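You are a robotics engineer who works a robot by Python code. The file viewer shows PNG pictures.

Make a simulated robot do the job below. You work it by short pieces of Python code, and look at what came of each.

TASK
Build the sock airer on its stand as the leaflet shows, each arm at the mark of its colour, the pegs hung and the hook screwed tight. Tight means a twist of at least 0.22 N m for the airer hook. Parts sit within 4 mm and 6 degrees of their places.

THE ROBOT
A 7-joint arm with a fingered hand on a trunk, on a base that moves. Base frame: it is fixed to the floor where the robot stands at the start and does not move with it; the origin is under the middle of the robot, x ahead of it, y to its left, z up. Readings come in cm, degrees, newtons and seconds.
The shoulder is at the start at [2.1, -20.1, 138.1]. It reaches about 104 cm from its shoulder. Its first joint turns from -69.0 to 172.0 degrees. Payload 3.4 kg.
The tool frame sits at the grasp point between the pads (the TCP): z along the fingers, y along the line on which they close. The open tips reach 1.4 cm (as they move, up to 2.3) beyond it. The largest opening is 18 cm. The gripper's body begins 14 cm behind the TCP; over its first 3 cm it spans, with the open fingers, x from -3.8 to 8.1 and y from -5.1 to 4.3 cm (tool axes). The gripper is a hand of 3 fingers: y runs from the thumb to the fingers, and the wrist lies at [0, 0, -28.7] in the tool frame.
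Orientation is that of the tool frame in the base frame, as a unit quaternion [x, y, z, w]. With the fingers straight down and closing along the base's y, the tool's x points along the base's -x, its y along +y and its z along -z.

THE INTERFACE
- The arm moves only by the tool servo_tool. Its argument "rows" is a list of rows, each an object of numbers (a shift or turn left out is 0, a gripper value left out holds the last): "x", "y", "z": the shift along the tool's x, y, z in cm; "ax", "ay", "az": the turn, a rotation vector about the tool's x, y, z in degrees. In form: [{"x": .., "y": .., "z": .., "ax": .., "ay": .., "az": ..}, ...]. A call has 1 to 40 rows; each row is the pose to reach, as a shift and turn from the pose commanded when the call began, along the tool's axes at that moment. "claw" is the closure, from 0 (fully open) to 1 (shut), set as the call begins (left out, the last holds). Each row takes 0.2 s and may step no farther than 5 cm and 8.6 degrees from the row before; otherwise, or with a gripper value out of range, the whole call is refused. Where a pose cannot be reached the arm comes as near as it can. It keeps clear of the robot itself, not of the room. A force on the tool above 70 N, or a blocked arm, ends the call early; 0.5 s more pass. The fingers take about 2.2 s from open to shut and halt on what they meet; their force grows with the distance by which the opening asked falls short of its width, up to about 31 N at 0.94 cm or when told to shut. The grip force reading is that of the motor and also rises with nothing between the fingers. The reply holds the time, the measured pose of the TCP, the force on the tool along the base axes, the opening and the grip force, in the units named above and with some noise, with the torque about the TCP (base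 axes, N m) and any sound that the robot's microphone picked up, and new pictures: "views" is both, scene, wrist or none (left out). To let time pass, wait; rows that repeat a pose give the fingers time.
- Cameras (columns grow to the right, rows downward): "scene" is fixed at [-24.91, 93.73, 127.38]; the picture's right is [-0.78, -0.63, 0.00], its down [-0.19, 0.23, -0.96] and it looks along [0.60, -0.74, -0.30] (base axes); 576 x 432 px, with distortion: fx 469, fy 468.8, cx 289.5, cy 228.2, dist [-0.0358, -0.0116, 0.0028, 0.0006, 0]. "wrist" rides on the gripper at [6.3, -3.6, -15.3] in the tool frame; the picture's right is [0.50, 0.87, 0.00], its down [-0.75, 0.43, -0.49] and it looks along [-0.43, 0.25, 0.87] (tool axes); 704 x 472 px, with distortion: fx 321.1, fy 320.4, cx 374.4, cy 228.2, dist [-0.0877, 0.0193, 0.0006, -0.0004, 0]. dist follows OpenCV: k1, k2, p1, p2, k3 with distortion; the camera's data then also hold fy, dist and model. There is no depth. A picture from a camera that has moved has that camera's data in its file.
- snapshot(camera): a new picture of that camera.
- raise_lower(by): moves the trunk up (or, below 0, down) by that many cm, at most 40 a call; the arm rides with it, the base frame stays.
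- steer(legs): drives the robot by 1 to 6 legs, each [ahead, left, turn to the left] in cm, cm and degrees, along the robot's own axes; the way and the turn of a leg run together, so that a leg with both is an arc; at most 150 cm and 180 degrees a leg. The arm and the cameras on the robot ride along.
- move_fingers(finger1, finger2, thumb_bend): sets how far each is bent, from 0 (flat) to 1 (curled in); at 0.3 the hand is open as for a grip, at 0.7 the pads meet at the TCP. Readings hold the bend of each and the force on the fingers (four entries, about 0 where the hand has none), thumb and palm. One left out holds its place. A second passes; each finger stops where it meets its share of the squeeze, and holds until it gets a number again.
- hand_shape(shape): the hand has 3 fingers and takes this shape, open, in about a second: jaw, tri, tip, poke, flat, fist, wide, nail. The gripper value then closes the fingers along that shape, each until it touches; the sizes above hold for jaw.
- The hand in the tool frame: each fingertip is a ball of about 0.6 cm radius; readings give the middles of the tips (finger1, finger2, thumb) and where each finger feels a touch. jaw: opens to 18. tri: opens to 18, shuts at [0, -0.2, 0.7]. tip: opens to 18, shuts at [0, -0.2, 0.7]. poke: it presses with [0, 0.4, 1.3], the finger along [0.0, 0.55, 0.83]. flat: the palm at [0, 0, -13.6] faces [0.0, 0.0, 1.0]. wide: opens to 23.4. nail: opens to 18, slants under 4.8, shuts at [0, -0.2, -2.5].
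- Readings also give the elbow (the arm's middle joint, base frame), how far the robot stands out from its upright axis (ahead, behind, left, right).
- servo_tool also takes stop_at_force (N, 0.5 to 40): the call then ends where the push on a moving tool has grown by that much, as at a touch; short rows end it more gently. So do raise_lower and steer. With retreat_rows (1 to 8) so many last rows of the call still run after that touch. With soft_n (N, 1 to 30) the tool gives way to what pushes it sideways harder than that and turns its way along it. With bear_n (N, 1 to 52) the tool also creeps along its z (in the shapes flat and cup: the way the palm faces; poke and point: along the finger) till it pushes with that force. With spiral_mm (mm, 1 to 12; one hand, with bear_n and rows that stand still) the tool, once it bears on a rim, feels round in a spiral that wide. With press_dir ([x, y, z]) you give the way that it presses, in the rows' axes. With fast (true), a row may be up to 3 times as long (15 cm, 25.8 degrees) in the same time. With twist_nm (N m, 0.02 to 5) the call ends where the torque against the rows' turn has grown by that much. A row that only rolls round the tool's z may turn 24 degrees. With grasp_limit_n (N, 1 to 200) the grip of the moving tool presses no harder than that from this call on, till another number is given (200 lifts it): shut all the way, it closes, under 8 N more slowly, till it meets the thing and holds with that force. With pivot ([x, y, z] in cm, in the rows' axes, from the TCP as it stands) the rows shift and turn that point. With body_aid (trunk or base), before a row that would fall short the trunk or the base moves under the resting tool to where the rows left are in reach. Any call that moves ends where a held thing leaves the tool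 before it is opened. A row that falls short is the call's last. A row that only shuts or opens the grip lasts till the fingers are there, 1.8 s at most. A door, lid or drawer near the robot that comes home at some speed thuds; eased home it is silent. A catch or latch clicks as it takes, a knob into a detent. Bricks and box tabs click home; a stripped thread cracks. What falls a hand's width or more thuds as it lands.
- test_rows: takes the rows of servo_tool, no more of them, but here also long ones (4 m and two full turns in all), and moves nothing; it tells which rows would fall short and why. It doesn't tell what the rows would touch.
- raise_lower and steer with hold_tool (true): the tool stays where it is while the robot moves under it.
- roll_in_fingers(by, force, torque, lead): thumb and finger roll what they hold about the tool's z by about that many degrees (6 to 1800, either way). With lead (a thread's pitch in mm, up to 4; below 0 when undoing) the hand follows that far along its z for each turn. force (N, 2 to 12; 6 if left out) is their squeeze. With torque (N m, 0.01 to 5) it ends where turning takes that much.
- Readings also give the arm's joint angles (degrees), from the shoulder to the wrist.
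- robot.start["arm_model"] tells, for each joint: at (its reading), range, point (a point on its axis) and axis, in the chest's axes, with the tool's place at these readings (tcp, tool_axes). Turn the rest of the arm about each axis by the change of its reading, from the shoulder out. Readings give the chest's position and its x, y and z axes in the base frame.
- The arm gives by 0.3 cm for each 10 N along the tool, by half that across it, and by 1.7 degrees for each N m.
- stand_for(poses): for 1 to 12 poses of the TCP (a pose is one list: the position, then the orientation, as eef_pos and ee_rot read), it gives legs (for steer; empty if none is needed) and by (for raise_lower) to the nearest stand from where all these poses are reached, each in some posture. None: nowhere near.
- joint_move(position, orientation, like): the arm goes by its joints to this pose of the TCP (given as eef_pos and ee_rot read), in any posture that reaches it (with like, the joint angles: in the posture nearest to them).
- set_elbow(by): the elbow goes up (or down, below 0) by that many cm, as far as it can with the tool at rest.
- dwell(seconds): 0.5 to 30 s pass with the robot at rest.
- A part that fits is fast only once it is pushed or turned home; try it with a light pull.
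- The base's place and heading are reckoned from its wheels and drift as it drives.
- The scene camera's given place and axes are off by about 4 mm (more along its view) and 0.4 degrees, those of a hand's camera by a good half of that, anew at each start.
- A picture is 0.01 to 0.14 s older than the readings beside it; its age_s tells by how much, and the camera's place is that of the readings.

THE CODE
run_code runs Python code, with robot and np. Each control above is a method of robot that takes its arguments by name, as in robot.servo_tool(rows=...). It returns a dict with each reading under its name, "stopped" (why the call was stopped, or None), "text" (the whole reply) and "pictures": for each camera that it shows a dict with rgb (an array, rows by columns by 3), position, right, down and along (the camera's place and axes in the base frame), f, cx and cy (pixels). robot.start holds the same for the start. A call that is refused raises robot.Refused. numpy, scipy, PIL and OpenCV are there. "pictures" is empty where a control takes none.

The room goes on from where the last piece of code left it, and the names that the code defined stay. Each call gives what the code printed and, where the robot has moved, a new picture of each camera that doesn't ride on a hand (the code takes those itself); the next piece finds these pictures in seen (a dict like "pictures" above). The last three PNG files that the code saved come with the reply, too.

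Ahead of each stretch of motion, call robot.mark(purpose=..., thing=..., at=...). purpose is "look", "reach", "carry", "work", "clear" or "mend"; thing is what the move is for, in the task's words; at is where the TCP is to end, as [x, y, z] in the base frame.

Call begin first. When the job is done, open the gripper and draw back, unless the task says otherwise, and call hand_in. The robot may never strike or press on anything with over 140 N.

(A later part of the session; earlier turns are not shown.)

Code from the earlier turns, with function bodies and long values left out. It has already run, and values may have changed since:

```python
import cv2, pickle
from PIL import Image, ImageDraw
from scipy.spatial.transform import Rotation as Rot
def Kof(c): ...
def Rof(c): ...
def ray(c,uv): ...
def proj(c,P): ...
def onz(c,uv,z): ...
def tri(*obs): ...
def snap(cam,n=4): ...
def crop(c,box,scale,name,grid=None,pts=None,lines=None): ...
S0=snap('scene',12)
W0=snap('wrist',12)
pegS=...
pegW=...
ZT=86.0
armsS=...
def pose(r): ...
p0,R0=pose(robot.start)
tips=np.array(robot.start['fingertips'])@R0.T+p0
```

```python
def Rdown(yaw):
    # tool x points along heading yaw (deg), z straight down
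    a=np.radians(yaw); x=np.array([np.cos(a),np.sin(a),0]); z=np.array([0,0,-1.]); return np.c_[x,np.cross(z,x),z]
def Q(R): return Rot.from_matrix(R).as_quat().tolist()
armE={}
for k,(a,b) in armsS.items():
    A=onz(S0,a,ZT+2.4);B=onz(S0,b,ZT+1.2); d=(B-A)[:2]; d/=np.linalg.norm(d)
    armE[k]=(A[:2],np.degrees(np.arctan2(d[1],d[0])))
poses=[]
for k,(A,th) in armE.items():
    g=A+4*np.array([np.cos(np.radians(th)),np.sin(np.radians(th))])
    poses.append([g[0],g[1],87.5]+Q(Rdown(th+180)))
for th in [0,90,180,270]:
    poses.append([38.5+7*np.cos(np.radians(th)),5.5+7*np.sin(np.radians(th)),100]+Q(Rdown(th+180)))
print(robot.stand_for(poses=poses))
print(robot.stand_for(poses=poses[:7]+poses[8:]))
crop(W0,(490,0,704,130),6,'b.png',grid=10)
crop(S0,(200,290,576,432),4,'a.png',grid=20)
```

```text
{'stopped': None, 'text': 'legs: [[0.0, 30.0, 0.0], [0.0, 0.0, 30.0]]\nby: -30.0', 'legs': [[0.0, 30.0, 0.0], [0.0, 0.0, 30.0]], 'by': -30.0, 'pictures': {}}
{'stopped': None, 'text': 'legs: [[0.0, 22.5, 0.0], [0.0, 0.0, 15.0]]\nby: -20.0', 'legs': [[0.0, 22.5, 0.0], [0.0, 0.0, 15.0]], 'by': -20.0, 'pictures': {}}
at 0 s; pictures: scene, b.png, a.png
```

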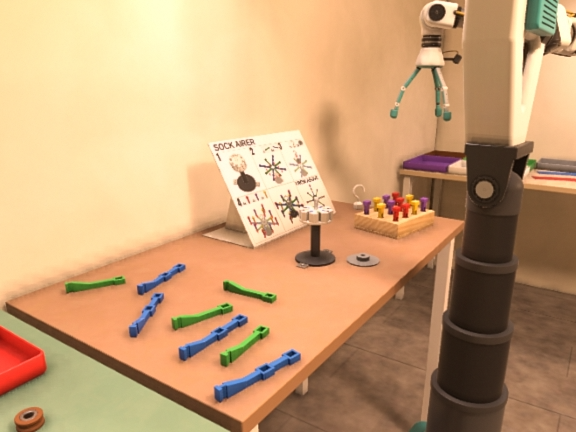

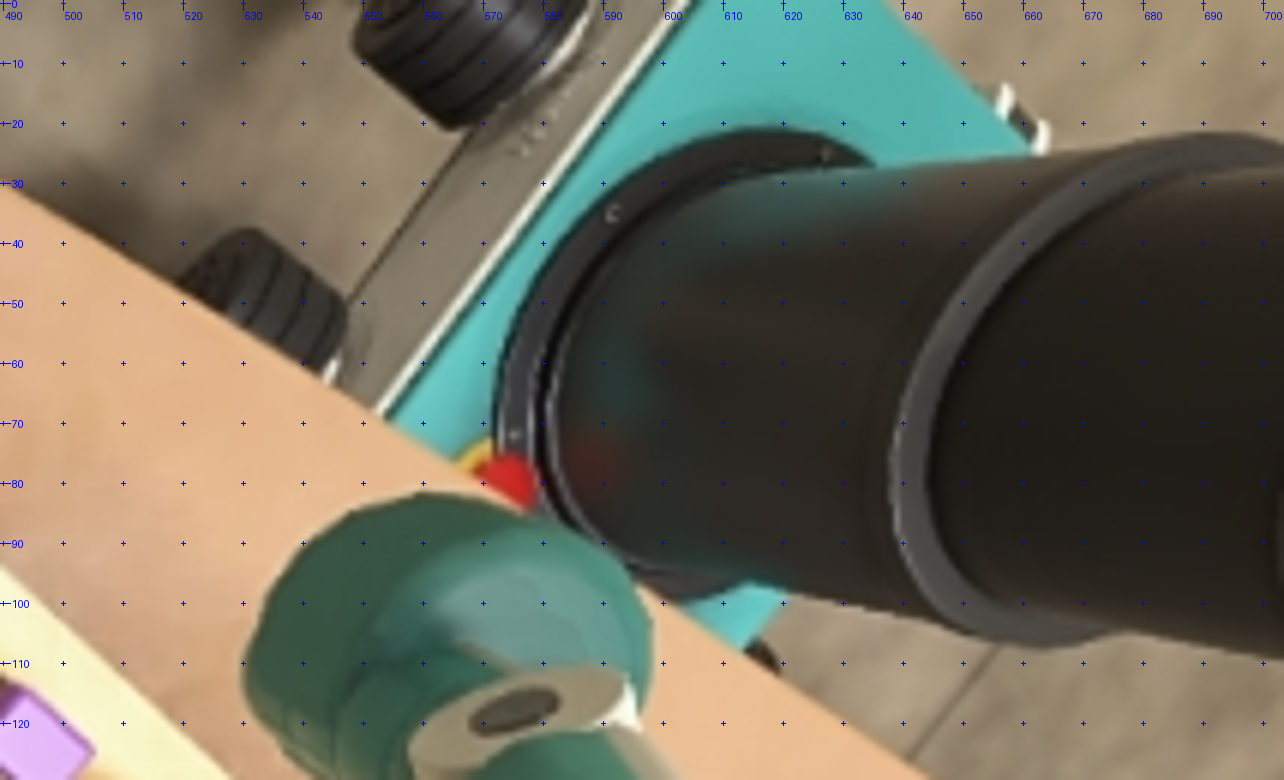

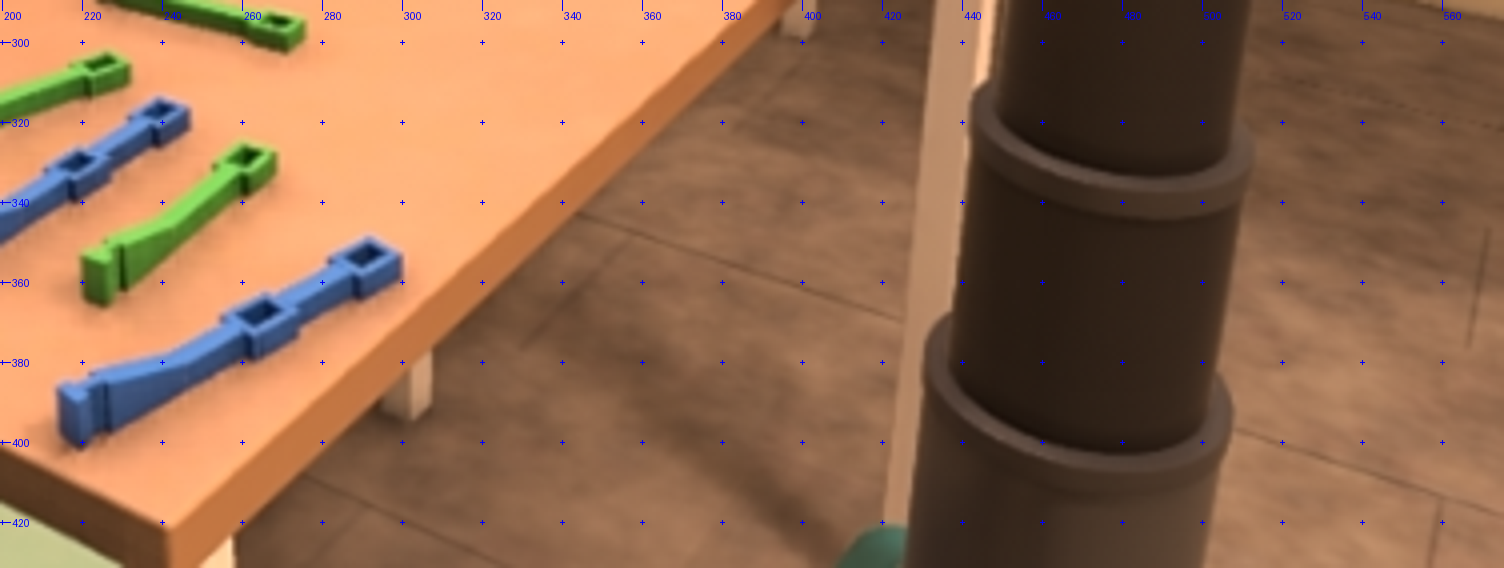

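```python
def ony(c,uv,y):
    d=ray(c,uv);p=np.array(c['position']);return p+d*(y-p[1])/d[1]
for uv in [(520,46),(530,37),(548,7),(565,21),(545,47)]: print(uv,ony(W0,uv,-24.4),onz(W0,uv,10),onz(W0,uv,18))
for z in [20,25,30]: print(z,[onz(W0,uv,z) for uv in [(554,70),(604,0),(637,0),(660,23),(620,100),(613,108)]])
print('leg',onz(S0,(252,428),82),onz(S0,(257,424),82),onz(S0,(302,394),0),onz(S0,(399,299),0))
print('green',[onz(S0,uv,z) for z in (78,82) for uv in [(0,310),(232,432)]])
AM=robot.start['arm_model']
AP=np.array(AM['point']);AX=np.array(AM['axis']);AX/=np.linalg.norm(AX,axis=1)[:,None];AQ=np.array(AM['at']);ARG=np.array(AM['range'])
def fk(q,full=False):
    R=np.eye(3);t=np.zeros(3);pts=[];axs=[]
    for i in range(7):
        pts.append(R@AP[i]+t);axs.append(R@AX[i])
        Ri=Rot.from_rotvec(AX[i]*np.radians(q[i]-AQ[i])).as_matrix()
        t=R@(AP[i]-Ri@AP[i])+t;R=R@Ri
    p=R@np.array(AM['tcp'])+t;Rt=R@np.array(AM['tool_axes']).T
    return (p,Rt,np.array(pts),np.array(axs)) if full else (p,Rt)
print(fk(AQ))
print(robot.test_rows(rows=[{'x':0,'y':55,'z':10}])['text'])
print(robot.test_rows(rows=[{'x':-28,'y':100,'z':29.5}])['text'])
```

```text
(520, 46) [ 10.13 -24.4   41.72] [  2.98 -13.59  10.  ] [  4.78 -16.31  18.  ]
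(530, 37) [  7.77 -24.4   44.09] [ -1.03 -12.47  10.  ] [  1.04 -15.27  18.  ]
(548, 7) [ -0.11 -24.4   42.39] [-11.14 -13.28  10.  ] [ -8.42 -16.02  18.  ]
(565, 21) [  4.63 -24.4   56.48] [-11.24  -5.47  10.  ] [-8.51 -8.73 18.  ]
(545, 47) [ 10.51 -24.4   55.86] [-1.51 -5.88 10.  ] [ 0.58 -9.11 18.  ]
20 [array([ 4.59, -2.64, 20.  ]), array([-18.62,  -3.19,  20.  ]), array([-24.31,   5.66,  20.  ]), array([-24.29,  17.08,  20.  ]), array([-1.14, 24.25, 20.  ]), array([ 2.08, 24.17, 20.  ])]
25 [array([ 5.75, -4.98, 25.  ]), array([-16.43,  -5.51,  25.  ]), array([-21.87,   2.95,  25.  ]), array([-21.85,  13.86,  25.  ]), array([ 0.27, 20.71, 25.  ]), array([ 3.35, 20.64, 25.  ])]
30 [array([ 6.9 , -7.32, 30.  ]), array([-14.24,  -7.83,  30.  ]), array([-19.42,   0.24,  30.  ]), array([-19.41,  10.64,  30.  ]), array([ 1.68, 17.17, 30.  ]), array([ 4.62, 17.1 , 30.  ])]
leg [12.82 55.64 82.  ] [12.83 54.61 82.  ] [ 78.8 -42.   -0. ] [  89.04 -153.18    0.  ]
green [array([87.53, 61.5 , 78.  ]), array([17.85, 54.79, 78.  ]), array([78.42, 64.11, 82.  ]), array([14.39, 57.94, 82.  ])]
(array([ 36.56, -50.17, -20.14]), array([[-1.  , -0.  ,  0.  ],
       [-0.  ,  1.  , -0.01],
       [-0.  , -0.01, -1.  ]]))
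would fall short: row 1 (row 1: joint 2, 4 at its end (1 is at the shoulder); short by 29.1 cm and 0.0 degrees; another posture of the arm reaches the last pose; with body_aid the robot looks for a place from which the rows are in reach)
fingertips at the last pose, as now bent (base frame): [[28.4, 8.3, 106.4], [45.0, 8.3, 106.4], [36.7, -6.1, 106.5]]
would fall short: row 1 (row 1: joint 2 at its end (1 is at the shoulder); short by 24.9 cm and 0.0 degrees; no clear posture reaches the last pose from here; it does with the base 21.2 cm ahead and 21.2 to the left; with body_aid the robot looks for a place from which the rows are in reach)
fingertips at the last pose, as now bent (base frame): [[56.3, 53.3, 86.9], [72.9, 53.3, 86.9], [64.7, 38.9, 86.9]]
at 0 s; pictures: scene
```

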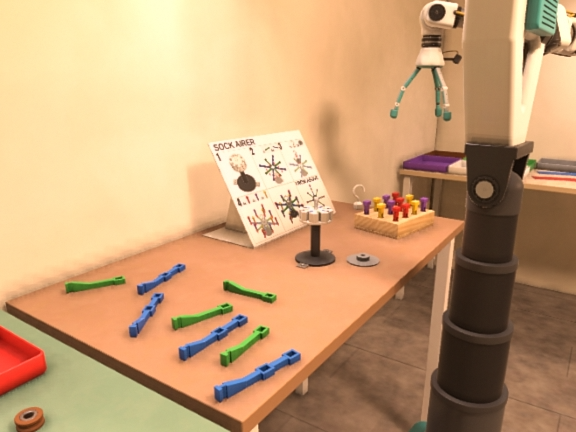

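```python
from scipy.optimize import least_squares
def Rz(a): return Rot.from_euler('z',a,degrees=True).as_matrix()
def ik(pc,Rc,q0,qref=None,w=0.002):
    if qref is None: qref=q0
    def f(q):
        p,R=fk(q)
        return np.r_[p-pc,30*Rot.from_matrix(R@Rc.T).as_rotvec(),w*(q-qref)]
    r=least_squares(f,np.clip(q0,ARG[:,0]+1.1,ARG[:,1]-1.1),bounds=(ARG[:,0]+1,ARG[:,1]-1),max_nfev=60)
    return r.x,np.linalg.norm(r.fun[:6])
def toChest(p,R,bx,by,hd,cz):
    Rb=Rz(hd); return Rb.T@(np.array(p)-[bx,by,cz]),Rb.T@R
def mkrows(p0,R0,path):
    rows=[]
    for p,R in path:
        d=R0.T@(np.array(p)-p0); rv=np.degrees(Rot.from_matrix(R0.T@R).as_rotvec())
        rows.append(dict(x=float(d[0]),y=float(d[1]),z=float(d[2]),ax=float(rv[0]),ay=float(rv[1]),az=float(rv[2])))
    return rows
for n in [3,5,8,10,14]:
    print(n,robot.test_rows(rows=[{'y':4*i,'z':.5*i} for i in range(1,n+1)])['text'])
q=AQ.copy()
for i in range(0,15,2):
    pc,Rc=toChest(p0+[0,4*i,-.5*i],R0,0.24,-.85,0,138)
    q,e=ik(pc,Rc,q);print(i,q.round(0),round(e,2),fk(q,True)[2][3])
```

```text
3 every row is in reach
fingertips at the last pose, as now bent (base frame): [[28.4, -34.7, 115.0], [45.0, -34.7, 115.0], [36.7, -49.1, 115.0]]
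5 every row is in reach
fingertips at the last pose, as now bent (base frame): [[28.4, -26.7, 114.0], [45.0, -26.7, 114.0], [36.7, -41.1, 114.0]]
8 every row is in reach
fingertips at the last pose, as now bent (base frame): [[28.4, -14.7, 112.5], [45.0, -14.7, 112.5], [36.7, -29.1, 112.5]]
10 every row is in reach
fingertips at the last pose, as now bent (base frame): [[28.4, -6.7, 111.5], [45.0, -6.7, 111.5], [36.7, -21.1, 111.5]]
14 would fall short: row 13, 14 (row 13: joint 1, 2 at its end (1 is at the shoulder); short by 4.0 cm and 0.0 degrees; another posture of the arm reaches the last pose; with body_aid the robot looks for a place from which the rows are in reach)
fingertips at the last pose, as now bent (base frame): [[28.4, 9.3, 109.4], [45.0, 9.3, 109.4], [36.7, -5.1, 109.5]]
0 [ 72.  97. -61. 122.  98. -98. -64.] 0.0 [  0.75 -57.77   2.4 ]
2 [ 72.  93. -61. 132.  98. -98. -51.] 0.0 [  3.25 -57.8    1.61]
4 [ 72.  85. -61. 139.  98. -98. -37.] 0.0 [  7.89 -57.37   0.15]
6 [ 86.  76. -76. 143.  98. -97. -23.] 0.21 [ 14.29 -55.78   0.36]
8 [ 147.   45. -146.  143.  109.  -57.  -17.] 0.71 [ 19.71 -44.93  22.78]
10 [ 145.   27. -143.  143.  112.  -44.   -7.] 0.01 [ 24.01 -35.04  27.55]
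12 [ 140.   16. -134.  138.  114.  -41.    1.] 0.0 [ 27.7  -27.54  27.62]
14 [ 136.    6. -128.  131.  117.  -41.    7.] 0.0 [ 30.09 -20.4   26.47]
at 0 s; pictures: scene
```

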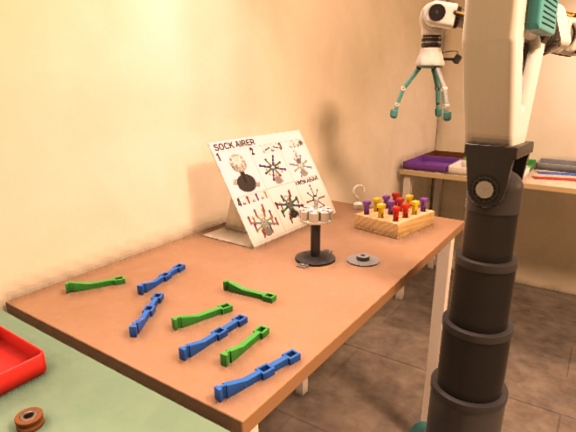

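```python
mk=[('b',(663,316.5)),('g',(673.5,311)),('b',(682,311.2)),('g',(684.5,316.5)),('b',(680.5,323)),('g',(670,328.5)),('b',(661,328.5)),('g',(659,323.5))]
P=np.array([onz(W0,uv,98.2) for c,uv in mk]);C=P.mean(0);print(C)
for (c,uv),p in zip(mk,P): d=p-C;print(c,np.hypot(*d[:2]).round(2),np.degrees(np.arctan2(d[1],d[0])).round(1))
for q4 in [2,10,20,40,60,100,120,135,144]:
    q=AQ.copy();q[3]=q4;pts=fk(q,True)[2];print(q4,np.linalg.norm(pts[5]-pts[1]).round(1))
```

```text
[38.06  3.85 98.2 ]
b 2.11 -82.9
g 2.06 -130.8
b 2.04 -174.7
g 2.04 139.4
b 2.12 99.0
g 2.08 49.9
b 2.11 3.1
g 2.02 -39.3
2 74.5
10 75.2
20 75.5
40 74.3
60 70.9
100 57.9
120 48.6
135 40.7
144 35.6
at 0 s; pictures: none, as the robot has not moved
```

```python
def leg_to(r,x,y,h):
    x0,y0,h0=r['robot x, y, heading']; th=h-h0
    d=Rz(-h0-th/2)[:2,:2]@np.array([x-x0,y-y0]); t=np.radians(th)
    if abs(t)>1e-6: d=d*(t/2)/np.sin(t/2)
    return [float(d[0]),float(d[1]),float(th)]
def show(r,keys=('eef_pos','ee_rot','wrist_force','wrist_torque','opening','grip_force','finger forces','fingertips','joint angles')):
    print('stopped:',r['stopped'],'|',' | '.join(f"{k}: {r[k]}" for k in keys if k in r))
L=leg_to(robot.start,-16,31,15);print(L)
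robot.mark(purpose='reach',thing='first blue arm (drive to a stand that reaches the arms and the hub)',at=[33,-9.5,117])
r=robot.steer(legs=[L]);print(r['text'])
W1=snap('wrist',6);Image.fromarray(W1['rgb']).resize((1408,944),Image.BICUBIC).save('a.png')
```

```text
[-11.797715217586932, 32.68490297968465, 15.1]
clock: 3.0
eef_pos: [33.46, -9.9, 117.04]
ee_rot: [-0.134, 0.991, 0.001, -0.001]
wrist_force: [0.3, -0.1, -0.4]
wrist_torque: [0.06, -0.01, 0.04]
opening: 17.98
grip_force: 0.0
shape: jaw
bend: [0.3, 0.3, 0.3]
finger forces: [0.0, 0.0, 0.0, 0.0, 0.0, 0.0]
fingertips: [[8.34, 4.82, 0.61], [-8.22, 4.84, 0.69], [0.01, -9.62, 0.67]]
joint angles: [72.6, 96.1, -60.2, 123.2, 98.1, -99.5, -61.9]
elbow: [0.94, -26.33, 140.02]
trunk travel left (down, up): [-48.7, 5.6]
robot x, y, heading: [-15.54, 30.2, 15.3]
stands out: [46.1, 26.5, 26.4, 66.7]
chest position: [-15.08, 29.53, 138.04]
chest axes: [[0.9652, 0.2617, -0.0029], [-0.2616, 0.9651, 0.0062], [0.0045, -0.0052, 1.0]]
at 3 s; pictures: scene, a.png
```

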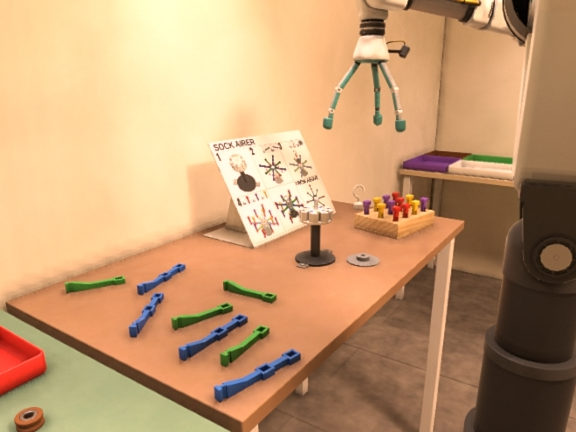

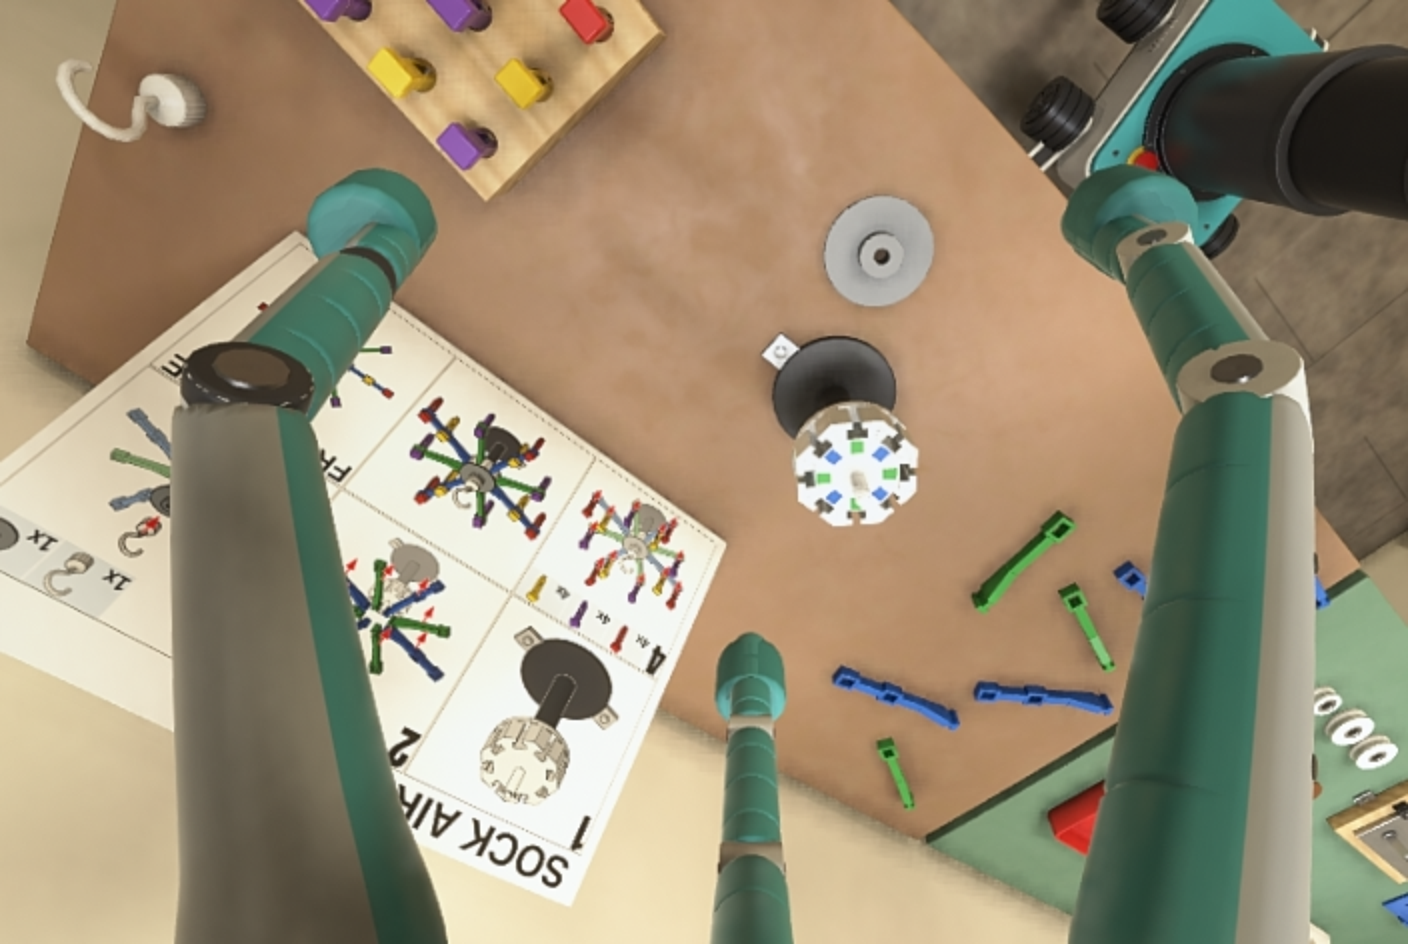

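```python
W1=snap('wrist',12)
crop(W1,(375,90,485,275),7,'a.png',grid=10)
im=crop(W1,(160,170,370,460),5,None).rotate(205,expand=True);im.save('b.png')
crop(W1,(15,0,345,110),5,'c.png',grid=10)
```

```text
at 3 s; pictures: a.png, b.png, c.png
```

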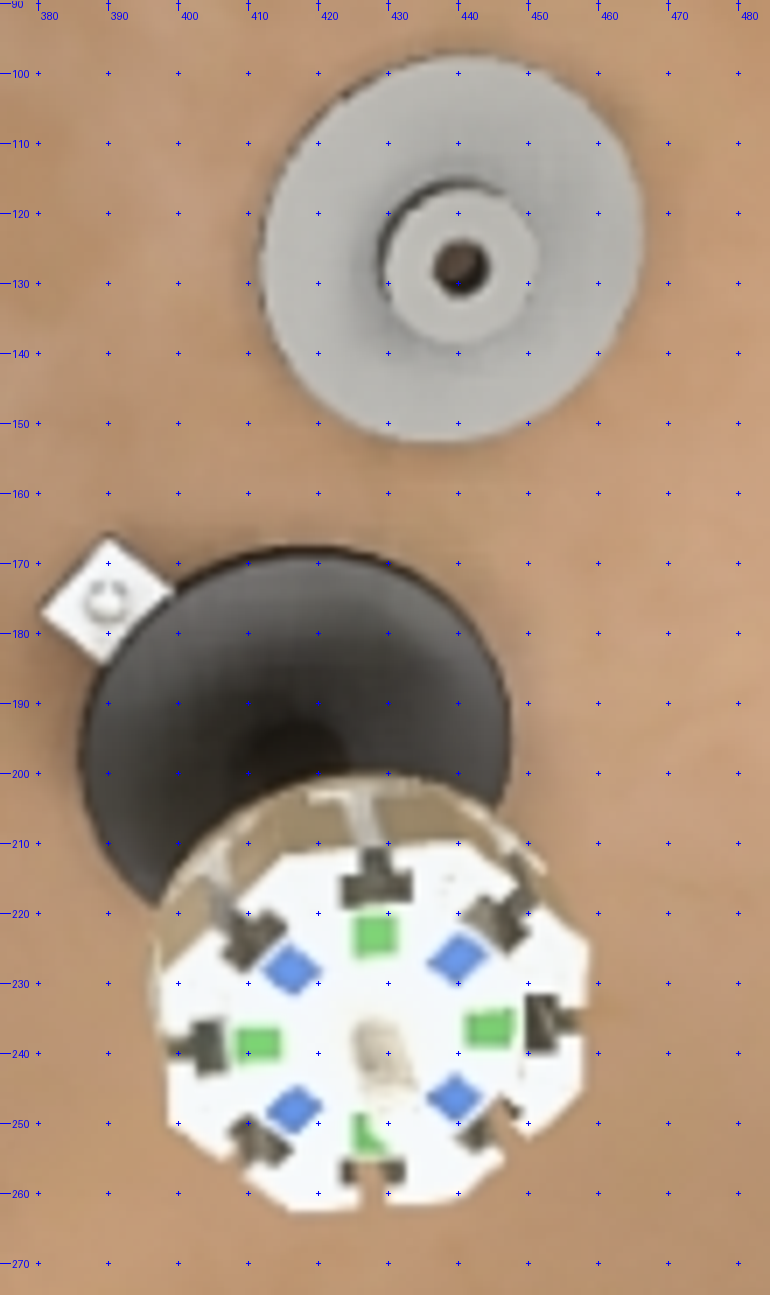

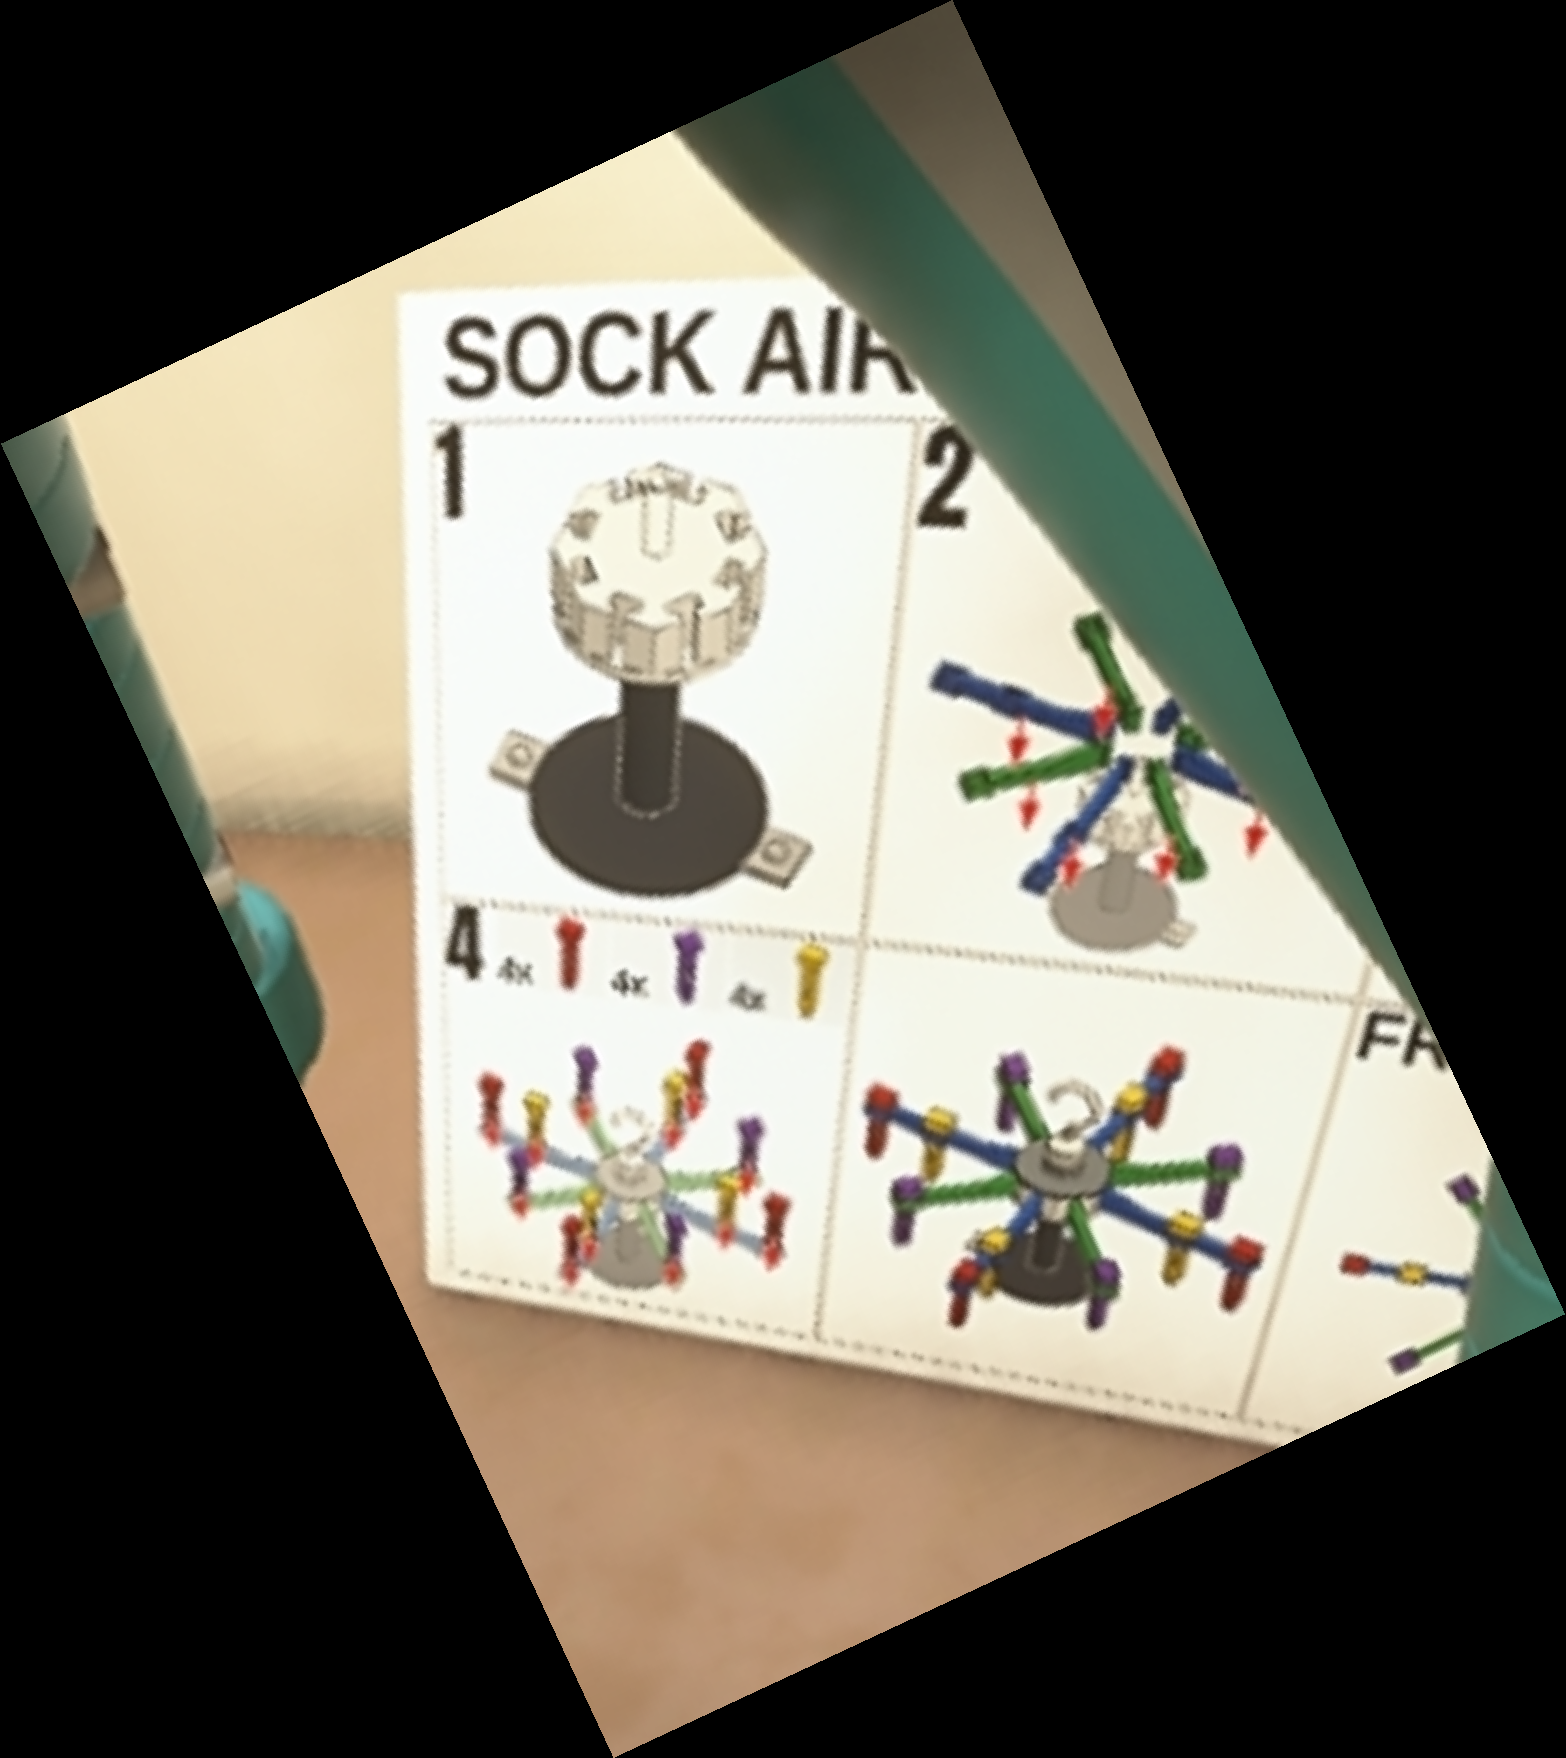

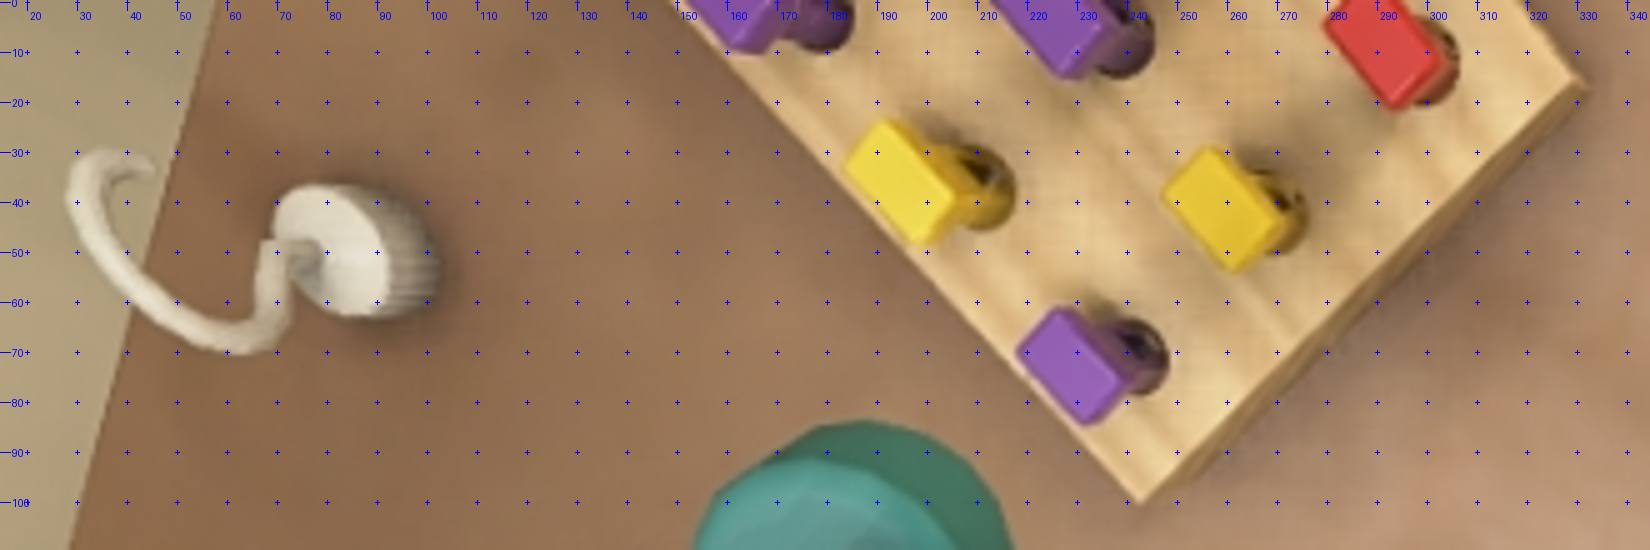

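```python
last=r
def yaw_of(R): return np.degrees(np.arctan2(R[1,0],R[0,0]))
YAW=[yaw_of(pose(r)[1])%360]
def cur():
    p,R=pose(last); y=yaw_of(R); y=YAW[0]+((y-YAW[0]+180)%360-180); YAW[0]=y; return p,R,y
def plan(vias,step=4.0,astep=8.0,blend=4.0,ease=True,tilt=None):
    """vias: list of (x,y,z,yaw unwrapped). Returns list of (p,R), smooth corners."""
    p,R,y=cur()
    V=np.array([np.r_[p,y]]+[np.array(v,float) for v in vias])
    sc=np.array([1/step]*3+[1/astep])
    def seglen(d): return max(np.linalg.norm(d[:3])/step,abs(d[3])/astep)
    dense=[V[0]]
    for i in range(1,len(V)):
        if i<len(V)-1:
            a=V[i-1]-V[i]; b=V[i+1]-V[i]
            fa=min(.5,blend/max(np.linalg.norm(a[:3]),1e-6)); fb=min(.5,blend/max(np.linalg.norm(b[:3]),1e-6))
            A=V[i]+a*fa;B=V[i]+b*fb
            dense+=list(np.linspace(dense[-1],A,20)[1:])
            for t in np.linspace(0,1,21)[1:]: dense.append((1-t)**2*A+2*t*(1-t)*V[i]+t*t*B)
        else: dense+=list(np.linspace(dense[-1],V[i],20)[1:])
    dense=np.array(dense); s=np.r_[0,np.cumsum([seglen(d)+1e-9 for d in np.diff(dense,axis=0)])]
    T=s[-1]
    if ease and T>1.2:
        n=int(np.ceil(T+1.6)); w=np.ones(n); w[0]=.5; w[-1]=.25; w[-2]=.65
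    else:
        n=max(1,int(np.ceil(T))); w=np.ones(n)
    ss=np.cumsum(w)/w.sum()*T
    pts=np.array([np.interp(ss,s,dense[:,k]) for k in range(4)]).T
    E0=Rot.from_matrix(Rdown(y).T@R).as_rotvec()   # present tilt, faded out
    E1=np.zeros(3) if tilt is None else np.radians(tilt)
    return [(q[:3],Rdown(q[3])@Rot.from_rotvec(E0*(1-u/T)+E1*u/T).as_matrix()) for q,u in zip(pts,ss)],pts[-1][3]
def go(vias,test=False,step=4.0,astep=8.0,blend=4.0,ease=True,tilt=None,hold=0,quiet=False,**kw):
    global last
    path,yend=plan(vias,step,astep,blend,ease,tilt); p,R,_=cur()
    rows=mkrows(p,R,path); rows+= [rows[-1]]*hold
    if test:
        t=robot.test_rows(rows=rows[:40])['text'].split('\n')[0]; print(len(rows),'rows:',t); return t
    t=robot.test_rows(rows=rows)['text'].split('\n')[0]
    if not t.startswith('every row'): raise RuntimeError(t)
    last=robot.servo_tool(rows=rows,**kw); 
    YAW[0]=yend; cur()
    if not quiet: show(last)
    return last
VIEWS={'W0':W0,'W1':W1}
def look(name,n=6):
    c=snap('wrist',n); c['tcp']=pose(last); c['read']={k:v for k,v in last.items() if k not in('pictures','text')}; VIEWS[name]=c; return c
W1['tcp']=pose(last)
go([(41,6,107,170)],test=True)
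go([(41,6,107,170),(31,46,100,97)],test=True)
print({k:v for k,v in robot.snapshot(camera='wrist').items() if k!='pictures'})
```

```text
7 rows: every row is in reach
18 rows: every row is in reach
{'stopped': None, 'text': 'taken', 'taken': ''}
at 3 s; pictures: scene
```

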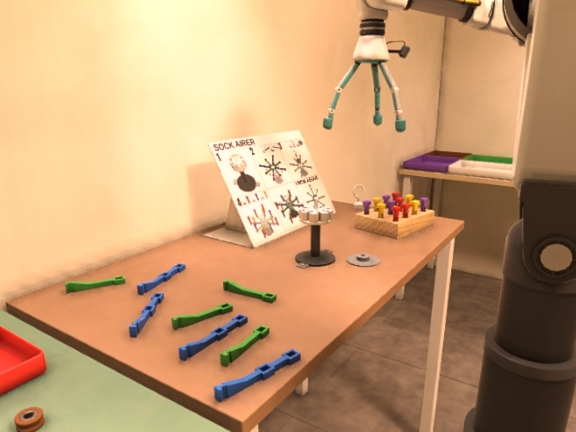

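```python
robot.mark(purpose='reach',thing='first blue arm, passing over the hub',at=[41,6,106])
go([(41,6,106,168)])
W2=look('W2',12);print({a:b for a,b in W2.items() if a not in('rgb','read')})
Image.fromarray(W2['rgb']).resize((1408,944),Image.BICUBIC).save('a.png')
u,v=proj(W2,[38.3,4.5,98]);crop(W2,(u-65,v-65,u+65,v+65),9,'b.png',grid=10)
```

```text
stopped: None | eef_pos: [41.15, 6.21, 106.33] | ee_rot: [0.104, 0.995, -0.002, -0.001] | wrist_force: [-0.7, -0.1, -0.6] | wrist_torque: [-0.03, 0.02, 0.01] | opening: 17.98 | grip_force: 0.0 | finger forces: [0.1, 0.0, 0.1, 0.0, 0.0, 0.0] | fingertips: [[8.34, 4.82, 0.61], [-8.22, 4.84, 0.69], [0.01, -9.62, 0.67]] | joint angles: [65.3, 71.1, -65.5, 118.5, 83.3, -94.9, -17.5]
{'position': array([ 34.27,   3.97, 121.67]), 'right': array([-0.31,  0.95, -0.  ]), 'down': array([0.83, 0.27, 0.49]), 'along': array([ 0.46,  0.15, -0.87]), 'f': 321.1, 'cx': 374.4, 'cy': 228.2, 'fy': 320.4, 'dist': array([-0.09,  0.02,  0.  , -0.  ,  0.  ]), 'model': 'radial', 'age_s': 0.032, 'tcp': (array([ 41.15,   6.21, 106.33]), array([[-0.98,  0.21, -0.  ],
       [ 0.21,  0.98, -0.  ],
       [ 0.  , -0.  , -1.  ]]))}
at 6 s; pictures: scene, a.png, b.png
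```

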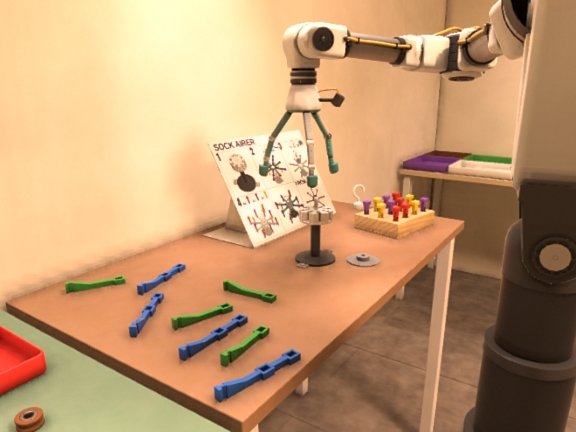

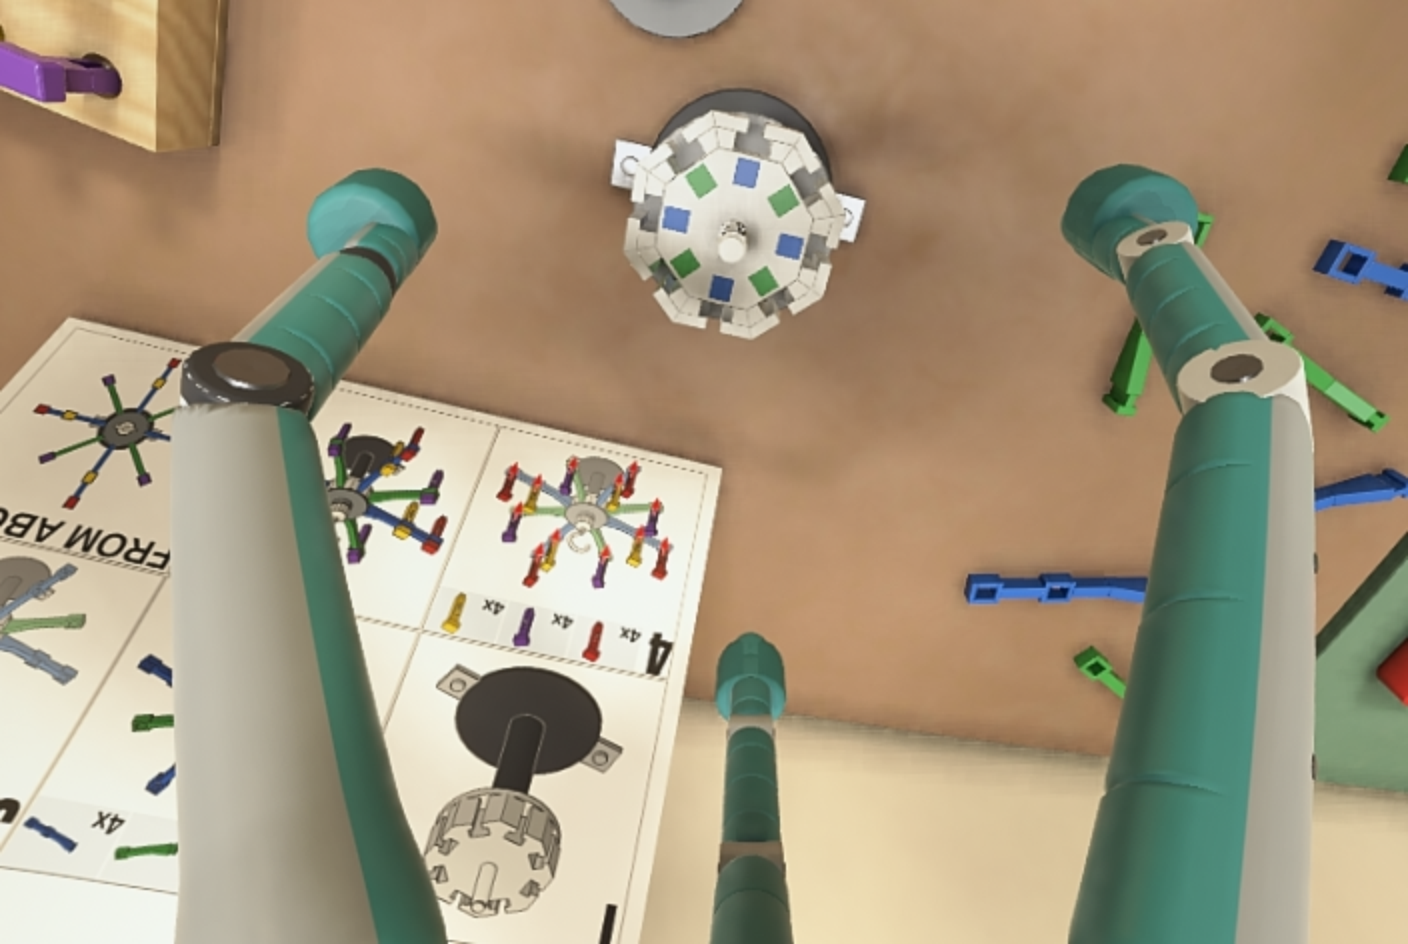

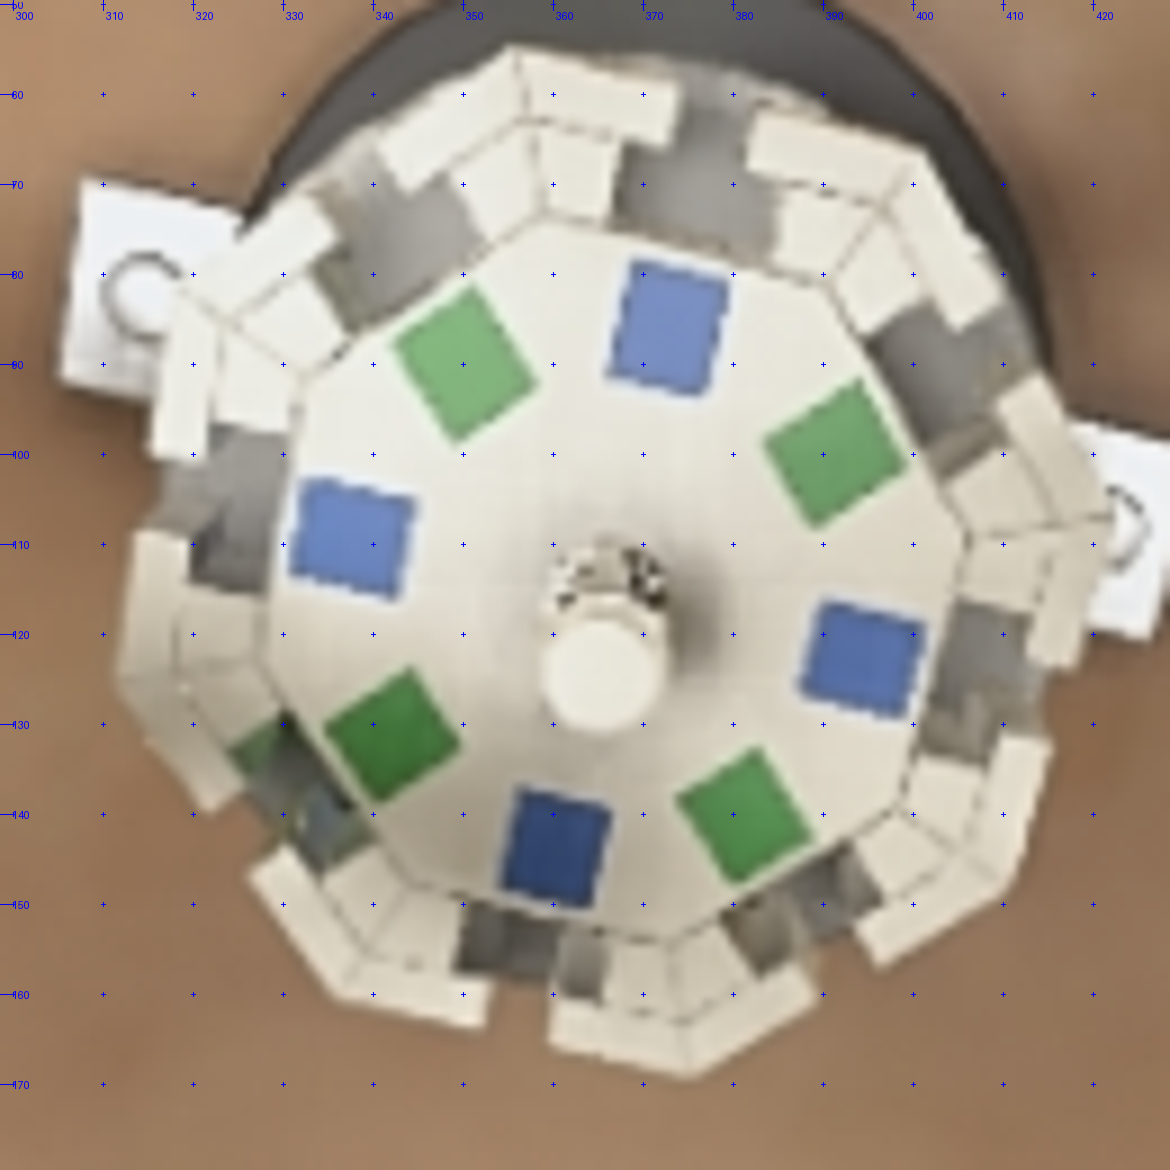

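```python
def blob(c,uv,rad,test):
    u,v=uv;x0,y0=int(u-rad),int(v-rad)
    a=c['rgb'][y0:y0+2*rad+1,x0:x0+2*rad+1].astype(float)
    m=test(a)
    n,lab=cv2.connectedComponents((m>.3).astype(np.uint8))
    l=lab[int(round(v))-y0,int(round(u))-x0]
    if l==0: return None
    M=cv2.dilate((lab==l).astype(np.uint8),np.ones((3,3),np.uint8))>0
    w=np.clip(m,0,1)*M; yy,xx=np.mgrid[:a.shape[0],:a.shape[1]]
    return np.array([x0+(w*xx).sum()/w.sum(),y0+(w*yy).sum()/w.sum()])
def markc(c,uv,col,rad=12):
    u,v=int(round(uv[0])),int(round(uv[1]))
    f=(lambda a:(a[...,2]-a[...,0])/(a.sum(-1)+30)) if col=='b' else (lambda a:(a[...,1]-(a[...,0]+a[...,2])/2)/(a.sum(-1)+30))
    ref=np.median(f(c['rgb'][v-1:v+2,u-1:u+2].astype(float)))
    if ref<0.04: return None
    return blob(c,uv,rad,lambda a:np.clip((f(a)/ref-.2)/.6,0,1))
m1={'b186':(439.8,226.3),'g231':(428.2,223),'b276':(416,228),'g321':(411.3,238.6),'b6':(416.5,248),'b96':(439.3,246.3),'g141':(444.3,236.3)}
m2={'b186':(372.7,86),'g231':(350,90),'b276':(337.7,109.4),'g321':(342,131),'b6':(360.2,143.7),'b96':(394.3,122.7),'g141':(391.3,100),'g51':(381,140)}
PM=[]
for k in m1:
    a=markc(W1,m1[k],k[0],6);b=markc(W2,m2[k],k[0]);P,e=tri((W1,a),(W2,b));print(k,a,b,P,e);PM.append(P)
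def rect(c,ctr,z,half,res=0.01,ang=0,name=None,grid=1.0,draw=None):
    """top view; image right = direction ang (deg), image up = ang+90"""
    n=int(2*half/res) if np.isscalar(half) else None
    hx,hy=(half,half) if np.isscalar(half) else half
    xs=(np.arange(int(2*hx/res))+.5)*res-hx; ys=hy-(np.arange(int(2*hy/res))+.5)*res
    X,Y=np.meshgrid(xs,ys); ca,sa=np.cos(np.radians(ang)),np.sin(np.radians(ang))
    P=np.stack([ctr[0]+ca*X-sa*Y,ctr[1]+sa*X+ca*Y,np.full_like(X,z)],-1)
    uv=proj(c,P.reshape(-1,3)).reshape(X.shape+(2,)).astype(np.float32)
    im=Image.fromarray(cv2.remap(c['rgb'],uv[...,0],uv[...,1],cv2.INTER_CUBIC))
    d=ImageDraw.Draw(im); f=lambda x,y:((x+hx)/res,(hy-y)/res)
    if grid:
        for gx in np.arange(-np.floor(hx/grid),np.floor(hx/grid)+1)*grid:
            d.text((f(gx,0)[0]+2,2),f'{gx:g}',fill=(255,0,0))
            for gy in np.arange(-np.floor(hy/grid),np.floor(hy/grid)+1)*grid:
                a,b=f(gx,gy); d.line([a-3,b,a+3,b],fill=(255,0,0)); d.line([a,b-3,a,b+3],fill=(255,0,0))
        for gy in np.arange(-np.floor(hy/grid),np.floor(hy/grid)+1)*grid: d.text((2,f(0,gy)[1]),f'{gy:g}',fill=(255,0,0))
    if draw is not None:
        for L in draw: d.line([f(*q) for q in L],fill=(255,0,255))
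    if name: im.save(name)
    return im
zh=np.mean(PM,0)[2]
P=np.array([onz(W2,markc(W2,m2[k],k[0]),zh) for k in m2]);HC=P.mean(0);print(HC)
an=[]
for k,p in zip(m2,P): d=p-HC;a=np.degrees(np.arctan2(d[1],d[0]))%360;print(k,np.hypot(*d[:2]).round(3),a.round(2));an.append(a-int(k[1:]))
HA=6+np.mean(an);print(HA)
rect(W2,HC,zh,4.5,0.0075,HA,'a.png',grid=.5)
```

```text
b186 [439.95 226.48] [372.81  86.  ] [36.23  4.48 97.77] [array([-0.3,  0.2]), array([ 0.3, -0.5])]
g231 [428.03 223.08] [350.07  90.06] [36.98  3.06 97.78] [array([-0.3,  0.2]), array([ 0.3, -0.5])]
b276 [416.12 228.16] [337.53 109.19] [38.5   2.57 97.78] [array([-0.2,  0.2]), array([ 0.2, -0.5])]
g321 [411.3  238.69] [342.13 131.51] [39.95  3.31 97.77] [array([-0.2,  0.1]), array([ 0.2, -0.3])]
b6 [416.53 248.08] [360.18 143.82] [40.4   4.84 97.8 ] [array([-0.2,  0.1]), array([ 0.2, -0.4])]
b96 [439.5  246.47] [394.4  122.73] [38.13  6.75 97.81] [array([-0.3,  0.2]), array([ 0.3, -0.5])]
g141 [444.57 236.47] [391.37 100.05] [36.71  6.01 97.82] [array([-0.3,  0.1]), array([ 0.3, -0.5])]
[38.36  4.65 97.79]
b186 2.094 184.93
g231 2.091 230.07
b276 2.099 274.89
g321 2.101 320.11
b6 2.087 5.05
b96 2.095 95.01
g141 2.098 139.9
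g51 2.091 49.92
4.983955794368677
at 6 s; pictures: a.png
```

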